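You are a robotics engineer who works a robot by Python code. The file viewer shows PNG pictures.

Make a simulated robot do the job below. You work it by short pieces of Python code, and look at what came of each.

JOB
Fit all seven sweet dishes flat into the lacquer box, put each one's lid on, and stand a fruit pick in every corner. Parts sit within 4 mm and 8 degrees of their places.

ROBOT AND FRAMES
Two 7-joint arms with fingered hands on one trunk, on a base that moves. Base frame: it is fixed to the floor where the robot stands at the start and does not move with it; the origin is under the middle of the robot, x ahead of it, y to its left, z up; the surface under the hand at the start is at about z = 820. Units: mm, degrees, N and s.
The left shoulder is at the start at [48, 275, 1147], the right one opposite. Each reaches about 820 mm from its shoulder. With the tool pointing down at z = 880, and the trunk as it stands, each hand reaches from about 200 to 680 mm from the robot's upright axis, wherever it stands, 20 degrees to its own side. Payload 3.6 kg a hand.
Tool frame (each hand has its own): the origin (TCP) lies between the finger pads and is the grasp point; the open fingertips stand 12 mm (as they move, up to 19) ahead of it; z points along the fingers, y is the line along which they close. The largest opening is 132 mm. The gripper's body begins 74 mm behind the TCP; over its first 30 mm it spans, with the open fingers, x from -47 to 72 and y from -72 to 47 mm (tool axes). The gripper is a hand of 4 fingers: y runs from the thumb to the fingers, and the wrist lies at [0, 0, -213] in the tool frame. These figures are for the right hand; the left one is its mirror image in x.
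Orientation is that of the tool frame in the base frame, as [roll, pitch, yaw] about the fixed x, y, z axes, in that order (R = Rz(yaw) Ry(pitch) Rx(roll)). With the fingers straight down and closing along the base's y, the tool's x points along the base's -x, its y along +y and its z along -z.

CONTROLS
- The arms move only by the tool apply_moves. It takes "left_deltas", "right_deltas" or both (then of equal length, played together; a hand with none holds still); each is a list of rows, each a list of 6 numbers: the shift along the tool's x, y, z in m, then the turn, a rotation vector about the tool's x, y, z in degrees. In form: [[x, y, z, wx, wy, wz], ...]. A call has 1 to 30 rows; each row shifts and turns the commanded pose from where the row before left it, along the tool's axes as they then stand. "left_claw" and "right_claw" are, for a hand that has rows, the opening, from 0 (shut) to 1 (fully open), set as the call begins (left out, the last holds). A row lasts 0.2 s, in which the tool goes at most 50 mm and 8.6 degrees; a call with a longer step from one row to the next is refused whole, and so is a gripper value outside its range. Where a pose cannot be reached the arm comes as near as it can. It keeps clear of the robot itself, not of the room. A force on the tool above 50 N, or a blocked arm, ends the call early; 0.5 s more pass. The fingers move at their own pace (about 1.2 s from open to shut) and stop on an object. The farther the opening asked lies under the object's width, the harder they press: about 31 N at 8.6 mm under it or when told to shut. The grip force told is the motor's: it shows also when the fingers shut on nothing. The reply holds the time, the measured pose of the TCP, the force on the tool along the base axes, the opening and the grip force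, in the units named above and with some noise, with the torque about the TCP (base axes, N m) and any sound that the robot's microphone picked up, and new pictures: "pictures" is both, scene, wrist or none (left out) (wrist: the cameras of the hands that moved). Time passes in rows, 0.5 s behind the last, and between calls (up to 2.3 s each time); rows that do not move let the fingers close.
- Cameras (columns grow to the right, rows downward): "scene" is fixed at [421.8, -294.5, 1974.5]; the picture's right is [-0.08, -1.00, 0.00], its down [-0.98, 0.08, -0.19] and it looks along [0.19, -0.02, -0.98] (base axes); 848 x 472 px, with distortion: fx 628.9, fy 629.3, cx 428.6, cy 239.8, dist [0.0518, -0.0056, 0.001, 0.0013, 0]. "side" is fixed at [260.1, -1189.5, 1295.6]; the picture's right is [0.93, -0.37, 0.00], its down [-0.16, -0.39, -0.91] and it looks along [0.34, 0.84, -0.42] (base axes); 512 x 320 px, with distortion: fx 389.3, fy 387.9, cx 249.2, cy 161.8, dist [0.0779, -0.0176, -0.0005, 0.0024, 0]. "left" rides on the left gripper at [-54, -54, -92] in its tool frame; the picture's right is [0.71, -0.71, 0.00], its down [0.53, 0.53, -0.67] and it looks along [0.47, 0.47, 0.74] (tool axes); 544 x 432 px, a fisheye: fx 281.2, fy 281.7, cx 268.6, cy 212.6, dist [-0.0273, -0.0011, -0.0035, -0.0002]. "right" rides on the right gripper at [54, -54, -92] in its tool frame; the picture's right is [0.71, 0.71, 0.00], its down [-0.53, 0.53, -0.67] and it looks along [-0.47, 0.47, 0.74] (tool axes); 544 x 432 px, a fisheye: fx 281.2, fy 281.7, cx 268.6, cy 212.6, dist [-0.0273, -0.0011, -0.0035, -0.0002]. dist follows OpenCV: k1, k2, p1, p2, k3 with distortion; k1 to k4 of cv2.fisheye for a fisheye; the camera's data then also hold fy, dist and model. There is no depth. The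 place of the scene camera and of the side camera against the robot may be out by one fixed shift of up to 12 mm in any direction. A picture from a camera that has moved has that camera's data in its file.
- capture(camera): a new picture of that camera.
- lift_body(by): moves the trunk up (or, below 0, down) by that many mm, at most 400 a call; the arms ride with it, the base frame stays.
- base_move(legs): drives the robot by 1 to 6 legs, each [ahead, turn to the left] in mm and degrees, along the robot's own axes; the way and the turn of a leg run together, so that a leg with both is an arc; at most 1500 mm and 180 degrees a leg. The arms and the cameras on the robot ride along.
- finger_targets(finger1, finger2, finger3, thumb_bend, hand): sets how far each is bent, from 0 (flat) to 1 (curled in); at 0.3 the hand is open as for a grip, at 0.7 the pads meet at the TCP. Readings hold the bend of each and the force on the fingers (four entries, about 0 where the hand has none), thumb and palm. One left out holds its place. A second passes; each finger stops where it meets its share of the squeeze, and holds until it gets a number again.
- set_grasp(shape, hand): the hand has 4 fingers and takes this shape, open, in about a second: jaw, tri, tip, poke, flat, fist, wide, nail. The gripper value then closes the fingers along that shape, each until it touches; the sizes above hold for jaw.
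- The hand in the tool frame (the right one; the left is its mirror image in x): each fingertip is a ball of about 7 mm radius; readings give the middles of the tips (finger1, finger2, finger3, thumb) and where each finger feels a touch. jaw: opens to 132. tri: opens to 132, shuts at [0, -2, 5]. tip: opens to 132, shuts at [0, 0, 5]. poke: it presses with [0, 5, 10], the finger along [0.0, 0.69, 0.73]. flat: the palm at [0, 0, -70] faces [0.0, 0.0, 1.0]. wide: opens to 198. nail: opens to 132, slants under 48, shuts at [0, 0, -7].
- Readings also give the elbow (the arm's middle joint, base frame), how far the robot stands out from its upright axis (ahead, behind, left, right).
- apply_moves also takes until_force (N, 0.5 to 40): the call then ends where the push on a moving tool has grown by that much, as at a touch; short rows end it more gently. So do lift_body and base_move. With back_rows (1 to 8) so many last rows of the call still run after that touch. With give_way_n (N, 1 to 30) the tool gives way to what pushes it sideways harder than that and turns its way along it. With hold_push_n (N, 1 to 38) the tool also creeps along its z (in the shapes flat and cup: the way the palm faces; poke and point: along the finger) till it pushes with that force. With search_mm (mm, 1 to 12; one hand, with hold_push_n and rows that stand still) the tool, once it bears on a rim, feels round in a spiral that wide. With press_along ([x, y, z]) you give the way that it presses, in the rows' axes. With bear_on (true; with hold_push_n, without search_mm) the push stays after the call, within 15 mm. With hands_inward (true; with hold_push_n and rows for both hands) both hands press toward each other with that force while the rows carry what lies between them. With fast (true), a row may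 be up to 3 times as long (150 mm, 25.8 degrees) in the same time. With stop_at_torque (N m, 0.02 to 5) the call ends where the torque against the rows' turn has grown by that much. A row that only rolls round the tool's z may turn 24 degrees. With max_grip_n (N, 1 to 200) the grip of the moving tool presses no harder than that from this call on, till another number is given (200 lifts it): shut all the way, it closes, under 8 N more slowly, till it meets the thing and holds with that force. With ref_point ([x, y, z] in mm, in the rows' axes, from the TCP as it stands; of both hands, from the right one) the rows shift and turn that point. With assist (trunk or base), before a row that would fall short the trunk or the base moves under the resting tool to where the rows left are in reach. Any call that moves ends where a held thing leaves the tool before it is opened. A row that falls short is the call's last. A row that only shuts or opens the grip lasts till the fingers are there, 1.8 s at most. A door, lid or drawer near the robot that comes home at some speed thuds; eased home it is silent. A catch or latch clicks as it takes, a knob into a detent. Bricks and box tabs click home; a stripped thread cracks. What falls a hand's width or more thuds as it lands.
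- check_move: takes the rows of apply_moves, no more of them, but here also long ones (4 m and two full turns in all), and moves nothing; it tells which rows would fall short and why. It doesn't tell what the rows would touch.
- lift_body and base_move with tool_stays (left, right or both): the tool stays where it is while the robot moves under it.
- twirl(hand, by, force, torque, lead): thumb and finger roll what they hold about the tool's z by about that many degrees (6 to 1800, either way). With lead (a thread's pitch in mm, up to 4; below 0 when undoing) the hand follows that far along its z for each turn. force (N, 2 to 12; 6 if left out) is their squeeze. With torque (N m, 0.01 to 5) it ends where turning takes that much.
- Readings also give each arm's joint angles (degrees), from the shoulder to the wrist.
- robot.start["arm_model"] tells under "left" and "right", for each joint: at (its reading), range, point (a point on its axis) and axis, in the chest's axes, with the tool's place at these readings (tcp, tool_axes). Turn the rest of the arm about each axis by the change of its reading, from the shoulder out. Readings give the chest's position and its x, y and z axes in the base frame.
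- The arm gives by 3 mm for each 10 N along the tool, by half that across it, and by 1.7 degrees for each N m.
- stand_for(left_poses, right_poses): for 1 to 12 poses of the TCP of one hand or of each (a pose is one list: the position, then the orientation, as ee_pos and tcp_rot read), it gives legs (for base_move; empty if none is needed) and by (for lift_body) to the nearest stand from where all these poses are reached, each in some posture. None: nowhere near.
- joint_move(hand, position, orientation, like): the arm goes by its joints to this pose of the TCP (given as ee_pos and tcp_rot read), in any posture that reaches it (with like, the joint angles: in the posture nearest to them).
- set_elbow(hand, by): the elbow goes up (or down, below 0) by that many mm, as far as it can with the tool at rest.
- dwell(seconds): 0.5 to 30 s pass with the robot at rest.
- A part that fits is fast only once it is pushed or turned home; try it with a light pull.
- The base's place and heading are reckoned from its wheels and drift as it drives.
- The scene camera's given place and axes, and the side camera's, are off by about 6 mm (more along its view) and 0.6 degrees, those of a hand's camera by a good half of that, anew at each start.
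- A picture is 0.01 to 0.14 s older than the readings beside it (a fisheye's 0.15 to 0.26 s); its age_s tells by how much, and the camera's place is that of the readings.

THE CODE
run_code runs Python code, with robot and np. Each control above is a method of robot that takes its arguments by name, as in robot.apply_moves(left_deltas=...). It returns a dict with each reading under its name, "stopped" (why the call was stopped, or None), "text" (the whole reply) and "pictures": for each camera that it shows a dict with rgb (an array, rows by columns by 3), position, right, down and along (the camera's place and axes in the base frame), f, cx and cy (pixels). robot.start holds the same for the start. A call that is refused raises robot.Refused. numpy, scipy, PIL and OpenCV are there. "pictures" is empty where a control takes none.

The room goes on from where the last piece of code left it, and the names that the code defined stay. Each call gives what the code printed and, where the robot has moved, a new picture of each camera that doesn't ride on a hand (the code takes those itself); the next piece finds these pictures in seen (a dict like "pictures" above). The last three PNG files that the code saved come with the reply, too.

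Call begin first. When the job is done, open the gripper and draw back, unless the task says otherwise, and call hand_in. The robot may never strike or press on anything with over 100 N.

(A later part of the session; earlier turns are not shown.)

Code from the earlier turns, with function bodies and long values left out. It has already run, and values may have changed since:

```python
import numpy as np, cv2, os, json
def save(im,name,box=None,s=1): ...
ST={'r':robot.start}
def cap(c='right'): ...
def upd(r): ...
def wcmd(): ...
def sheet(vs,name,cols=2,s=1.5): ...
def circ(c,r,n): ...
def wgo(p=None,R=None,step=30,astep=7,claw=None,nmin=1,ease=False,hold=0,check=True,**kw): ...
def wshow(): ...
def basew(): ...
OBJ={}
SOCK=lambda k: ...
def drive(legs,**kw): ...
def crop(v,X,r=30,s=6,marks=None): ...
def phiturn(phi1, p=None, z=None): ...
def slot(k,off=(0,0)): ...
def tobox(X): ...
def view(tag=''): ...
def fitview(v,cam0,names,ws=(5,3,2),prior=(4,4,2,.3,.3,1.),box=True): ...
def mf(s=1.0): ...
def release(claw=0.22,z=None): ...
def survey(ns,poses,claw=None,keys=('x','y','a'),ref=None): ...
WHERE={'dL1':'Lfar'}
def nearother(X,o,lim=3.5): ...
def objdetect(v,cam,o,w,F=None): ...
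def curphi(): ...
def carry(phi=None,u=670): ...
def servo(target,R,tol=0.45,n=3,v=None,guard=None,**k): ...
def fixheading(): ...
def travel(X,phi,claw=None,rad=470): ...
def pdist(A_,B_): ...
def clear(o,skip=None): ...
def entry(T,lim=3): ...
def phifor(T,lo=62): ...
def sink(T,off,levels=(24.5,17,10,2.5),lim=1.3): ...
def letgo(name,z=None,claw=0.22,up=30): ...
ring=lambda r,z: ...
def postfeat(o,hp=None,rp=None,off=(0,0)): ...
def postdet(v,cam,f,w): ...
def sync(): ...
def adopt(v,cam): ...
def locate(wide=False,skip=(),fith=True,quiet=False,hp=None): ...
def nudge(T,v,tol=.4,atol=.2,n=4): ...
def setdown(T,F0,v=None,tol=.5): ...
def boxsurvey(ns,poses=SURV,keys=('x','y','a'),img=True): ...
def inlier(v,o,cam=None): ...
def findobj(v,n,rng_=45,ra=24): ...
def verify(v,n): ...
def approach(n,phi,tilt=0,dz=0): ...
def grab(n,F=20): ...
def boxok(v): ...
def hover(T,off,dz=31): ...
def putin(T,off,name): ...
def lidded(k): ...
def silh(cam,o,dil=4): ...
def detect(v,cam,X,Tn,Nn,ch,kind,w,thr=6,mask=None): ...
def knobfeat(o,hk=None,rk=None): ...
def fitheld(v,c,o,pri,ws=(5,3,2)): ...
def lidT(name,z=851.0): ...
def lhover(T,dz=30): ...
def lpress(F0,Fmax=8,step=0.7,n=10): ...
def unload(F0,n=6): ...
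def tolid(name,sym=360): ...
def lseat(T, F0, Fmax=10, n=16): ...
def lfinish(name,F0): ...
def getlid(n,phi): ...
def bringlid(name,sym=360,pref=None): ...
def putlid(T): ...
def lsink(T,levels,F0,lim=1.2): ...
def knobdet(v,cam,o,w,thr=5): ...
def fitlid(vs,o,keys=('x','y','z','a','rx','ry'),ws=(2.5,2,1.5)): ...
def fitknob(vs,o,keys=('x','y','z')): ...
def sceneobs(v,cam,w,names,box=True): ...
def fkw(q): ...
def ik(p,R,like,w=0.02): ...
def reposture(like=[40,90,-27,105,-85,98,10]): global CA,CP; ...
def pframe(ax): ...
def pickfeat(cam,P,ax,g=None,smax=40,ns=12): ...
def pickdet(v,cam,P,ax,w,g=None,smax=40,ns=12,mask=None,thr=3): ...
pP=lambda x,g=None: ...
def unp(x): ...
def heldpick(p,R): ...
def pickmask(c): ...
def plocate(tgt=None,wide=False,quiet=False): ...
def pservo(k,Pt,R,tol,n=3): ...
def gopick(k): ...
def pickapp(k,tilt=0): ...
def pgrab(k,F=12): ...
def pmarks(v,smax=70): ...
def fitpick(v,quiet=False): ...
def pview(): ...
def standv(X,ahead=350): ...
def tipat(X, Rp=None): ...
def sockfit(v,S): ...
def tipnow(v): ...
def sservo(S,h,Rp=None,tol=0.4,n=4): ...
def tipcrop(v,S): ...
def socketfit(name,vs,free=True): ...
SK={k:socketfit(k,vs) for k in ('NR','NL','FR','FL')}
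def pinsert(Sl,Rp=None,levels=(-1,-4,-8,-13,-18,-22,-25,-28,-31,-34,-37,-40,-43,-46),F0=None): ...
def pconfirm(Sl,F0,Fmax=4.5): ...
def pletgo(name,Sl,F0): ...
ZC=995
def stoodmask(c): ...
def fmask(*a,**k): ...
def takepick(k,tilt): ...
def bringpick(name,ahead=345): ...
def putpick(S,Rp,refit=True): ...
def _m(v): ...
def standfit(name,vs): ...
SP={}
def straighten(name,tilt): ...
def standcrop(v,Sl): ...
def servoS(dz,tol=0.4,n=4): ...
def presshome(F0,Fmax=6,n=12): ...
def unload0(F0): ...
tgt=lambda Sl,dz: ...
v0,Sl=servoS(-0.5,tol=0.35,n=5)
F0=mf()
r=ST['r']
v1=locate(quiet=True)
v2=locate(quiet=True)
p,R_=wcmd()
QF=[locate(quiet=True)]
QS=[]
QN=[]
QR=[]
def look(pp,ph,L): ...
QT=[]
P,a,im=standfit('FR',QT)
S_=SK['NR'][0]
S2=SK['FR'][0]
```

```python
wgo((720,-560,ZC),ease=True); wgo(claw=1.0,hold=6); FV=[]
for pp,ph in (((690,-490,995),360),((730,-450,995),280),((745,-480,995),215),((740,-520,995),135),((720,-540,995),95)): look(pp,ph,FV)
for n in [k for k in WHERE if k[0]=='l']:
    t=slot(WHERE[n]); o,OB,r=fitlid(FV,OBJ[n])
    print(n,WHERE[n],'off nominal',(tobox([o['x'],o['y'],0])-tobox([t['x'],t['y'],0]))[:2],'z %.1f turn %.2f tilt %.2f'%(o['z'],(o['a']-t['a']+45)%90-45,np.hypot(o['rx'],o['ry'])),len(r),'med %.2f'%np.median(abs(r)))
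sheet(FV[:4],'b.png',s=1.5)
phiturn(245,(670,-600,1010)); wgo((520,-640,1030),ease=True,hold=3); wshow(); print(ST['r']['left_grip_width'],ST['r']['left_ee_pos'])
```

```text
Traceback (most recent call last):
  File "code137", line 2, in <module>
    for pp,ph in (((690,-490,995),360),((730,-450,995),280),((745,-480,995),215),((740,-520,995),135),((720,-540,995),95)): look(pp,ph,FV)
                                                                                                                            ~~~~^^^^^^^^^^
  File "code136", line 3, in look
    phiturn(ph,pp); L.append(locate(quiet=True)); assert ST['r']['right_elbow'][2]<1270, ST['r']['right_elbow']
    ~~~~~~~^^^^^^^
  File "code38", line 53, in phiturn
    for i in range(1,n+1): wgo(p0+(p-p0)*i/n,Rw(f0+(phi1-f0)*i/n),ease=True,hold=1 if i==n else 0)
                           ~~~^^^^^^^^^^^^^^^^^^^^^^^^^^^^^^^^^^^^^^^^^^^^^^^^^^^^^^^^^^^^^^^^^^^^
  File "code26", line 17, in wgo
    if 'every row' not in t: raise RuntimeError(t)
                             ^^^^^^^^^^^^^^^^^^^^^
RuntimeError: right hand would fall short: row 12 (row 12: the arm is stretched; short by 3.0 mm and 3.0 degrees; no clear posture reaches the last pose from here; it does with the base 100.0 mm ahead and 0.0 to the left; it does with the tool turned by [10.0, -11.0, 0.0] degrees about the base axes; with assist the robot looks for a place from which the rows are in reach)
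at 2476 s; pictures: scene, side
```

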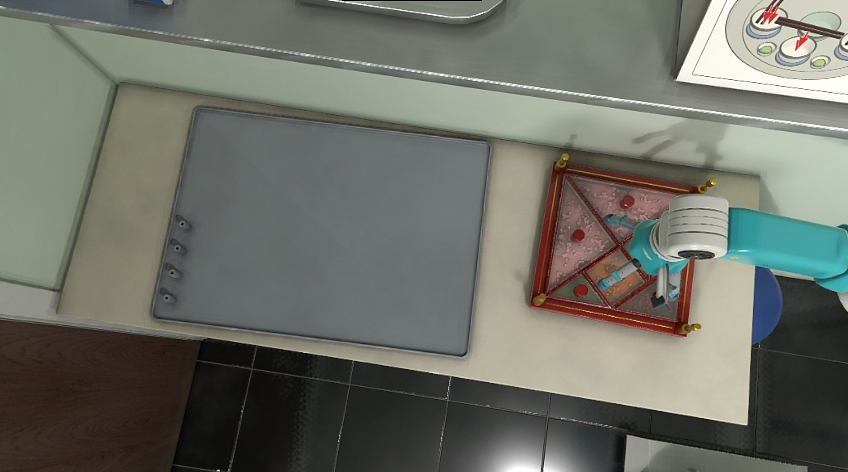

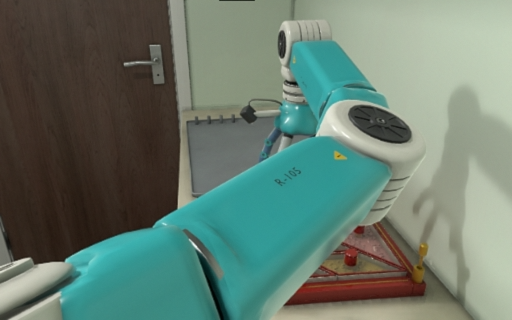

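```python
carry(360); drive([[140,0]]); v=locate(wide=True); print(basew())
for pp,ph in (((730,-450,995),280),((745,-470,995),215),((740,-490,995),135),((720,-495,995),100)): look(pp,ph,FV)
for n in [k for k in WHERE if k[0]=='l']:
    t=slot(WHERE[n]); o,OB,r=fitlid(FV,OBJ[n])
    print(n,WHERE[n],'off nominal',(tobox([o['x'],o['y'],0])-tobox([t['x'],t['y'],0]))[:2],'z %.1f turn %.2f tilt %.2f'%(o['z'],(o['a']-t['a']+45)%90-45,np.hypot(o['rx'],o['ry'])),len(r),'med %.2f'%np.median(abs(r)))
sheet(FV[:4],'b.png',s=1.5)
phiturn(245,(660,-470,1010)); wgo((480,-440,1040),ease=True,hold=3); mf(3.0); wshow(); print(ST['r']['left_grip_width'],ST['r']['left_ee_pos'])
```

```text
v739 TCP [ 670.89 -486.5   993.97] phi 360.02 lean [ 0.03 -0.08] | coarse [272.   -0.5  -0.5   0.  158.6] d [ 1.06 -1.6  -1.18 -0.05] n 230 med 0.15 sd [0.21 0.23 0.03]
[ 150.35 -883.71   89.85]
lSa Smid off nominal [-1.19  1.1 ] z 852.0 turn 0.54 tilt 0.24 385 med 0.20
lQ Q off nominal [-0.6  -0.72] z 851.8 turn 0.29 tilt 0.40 409 med 0.17
lP P off nominal [ 0.11 -1.  ] z 851.9 turn -0.23 tilt 0.20 332 med 0.16
lSb Sedge off nominal [ 0.26 -0.24] z 852.4 turn 1.02 tilt 0.64 351 med 0.20
lM M off nominal [-1.23 -0.38] z 852.0 turn -0.03 tilt 0.05 403 med 0.16
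lLb Lfar off nominal [-0.3   0.11] z 851.8 turn -0.01 tilt 0.21 489 med 0.15
lLa Lleft off nominal [-1.28  0.45] z 851.9 turn -0.32 tilt 0.24 630 med 0.19
t 2508.3 W [ 479.9 -440.2 1039.3] phi 244.8 err [-0.1 -0.2 -0.7] [-0.  -0.  -0.2] F [-0.4, 1.1, 0.7] w 131.8 g 0.1 q [ 76.  73. -52. 105. -80. 104.  30.] elb [ 671. -643. 1180.]
13.8 [-229.6, -533.7, 983.4]
at 2508 s; pictures: scene, side, b.png
```

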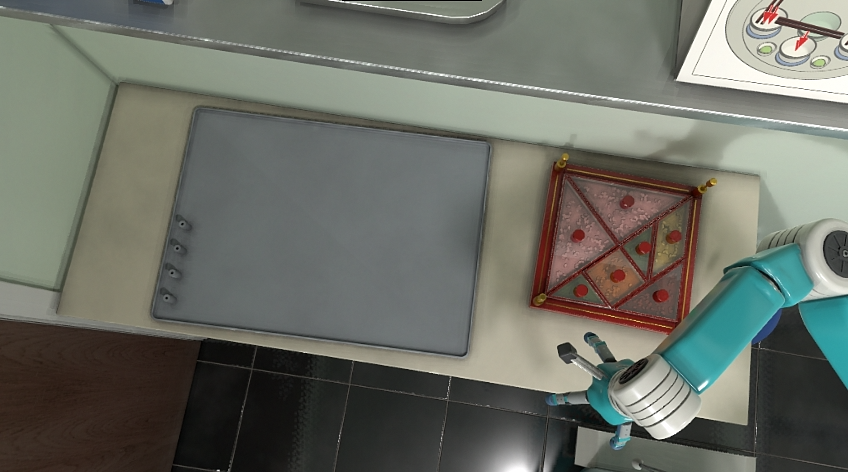

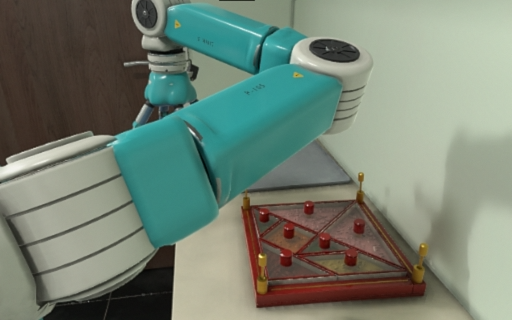

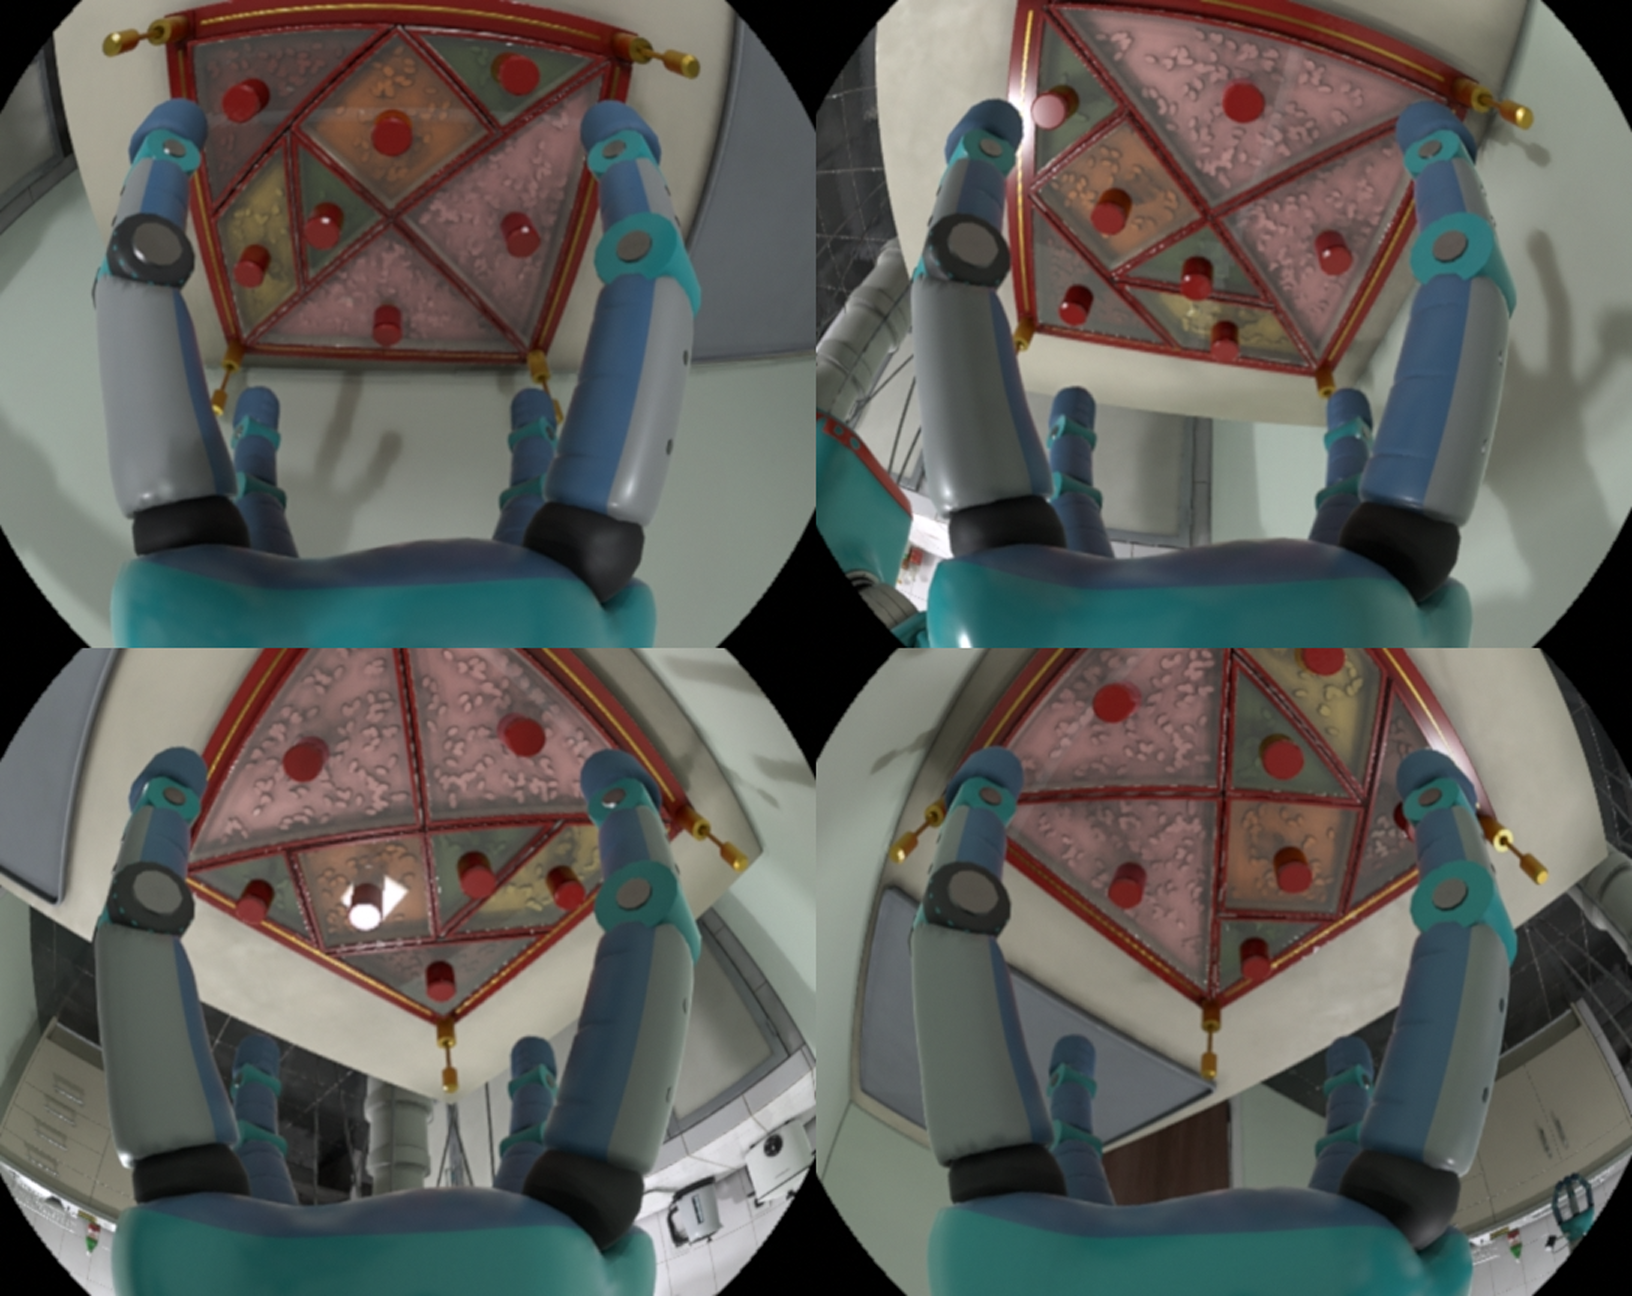

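```python
save(cap('left')['rgb'],'a.png',s=1.6)
save(cap('side')['rgb'],'b.png',box=(220,160,450,320),s=5)
```

```text
at 2508 s; pictures: a.png, b.png
```

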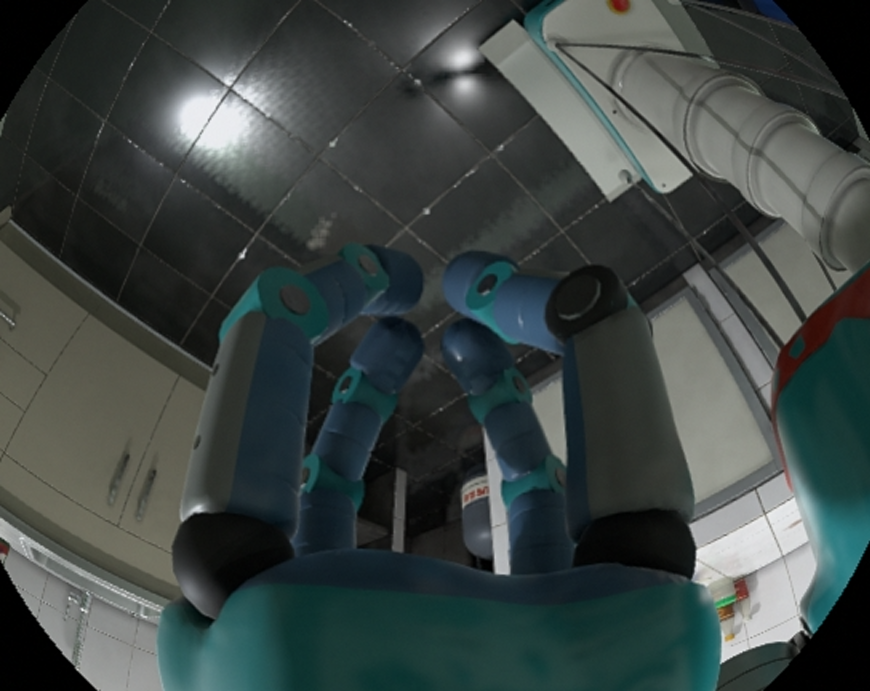

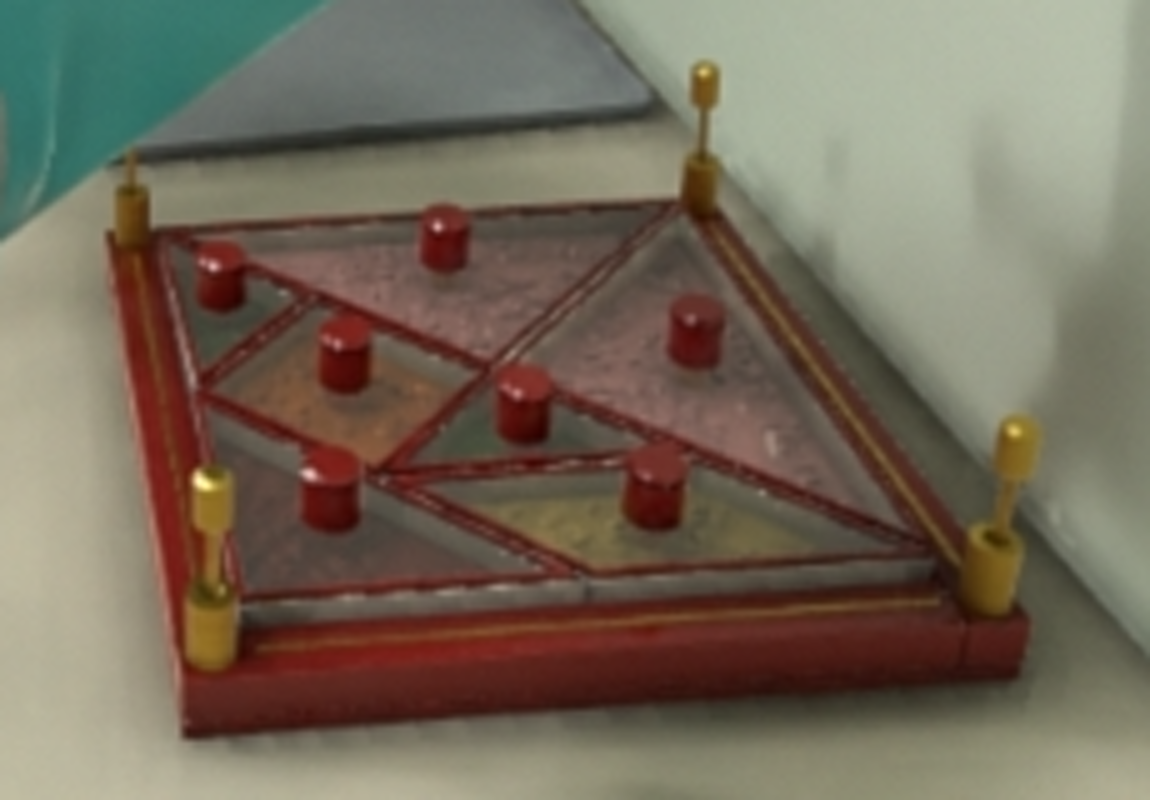

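```python
r=upd(robot.apply_moves(left_deltas=[[0.]*6]*7,left_claw=1.0)); r=upd(robot.dwell(seconds=5))
print(r['left_grip_width'],r['right_grip_width'],r['left_mean force'],r['right_mean force'])
```

```text
131.1 131.8 [-0.15, -0.03, 0.07] [0.01, -0.1, 0.09]
at 2516 s; pictures: scene, side
```

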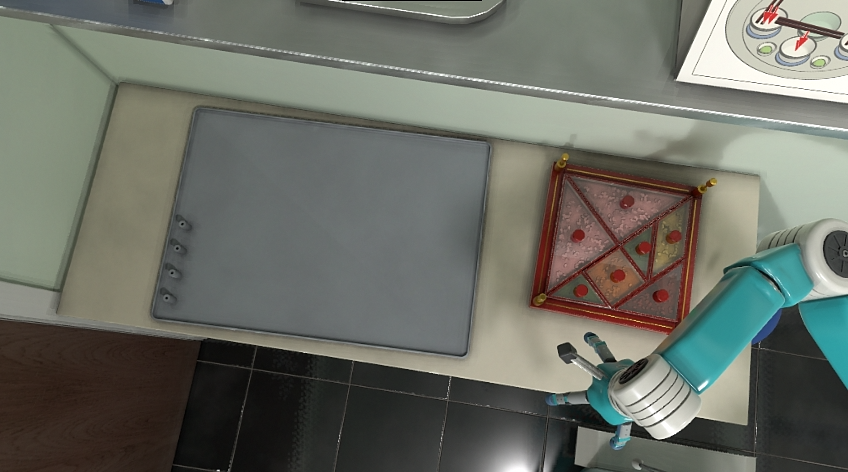

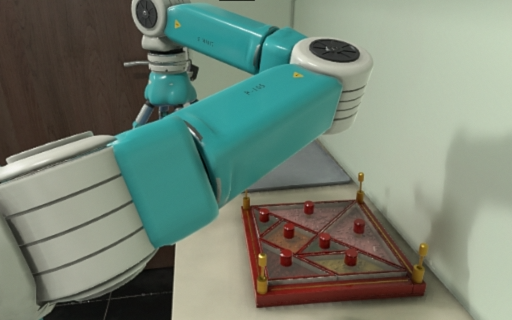

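Request:
hand_in()

```text
Handed in.
```

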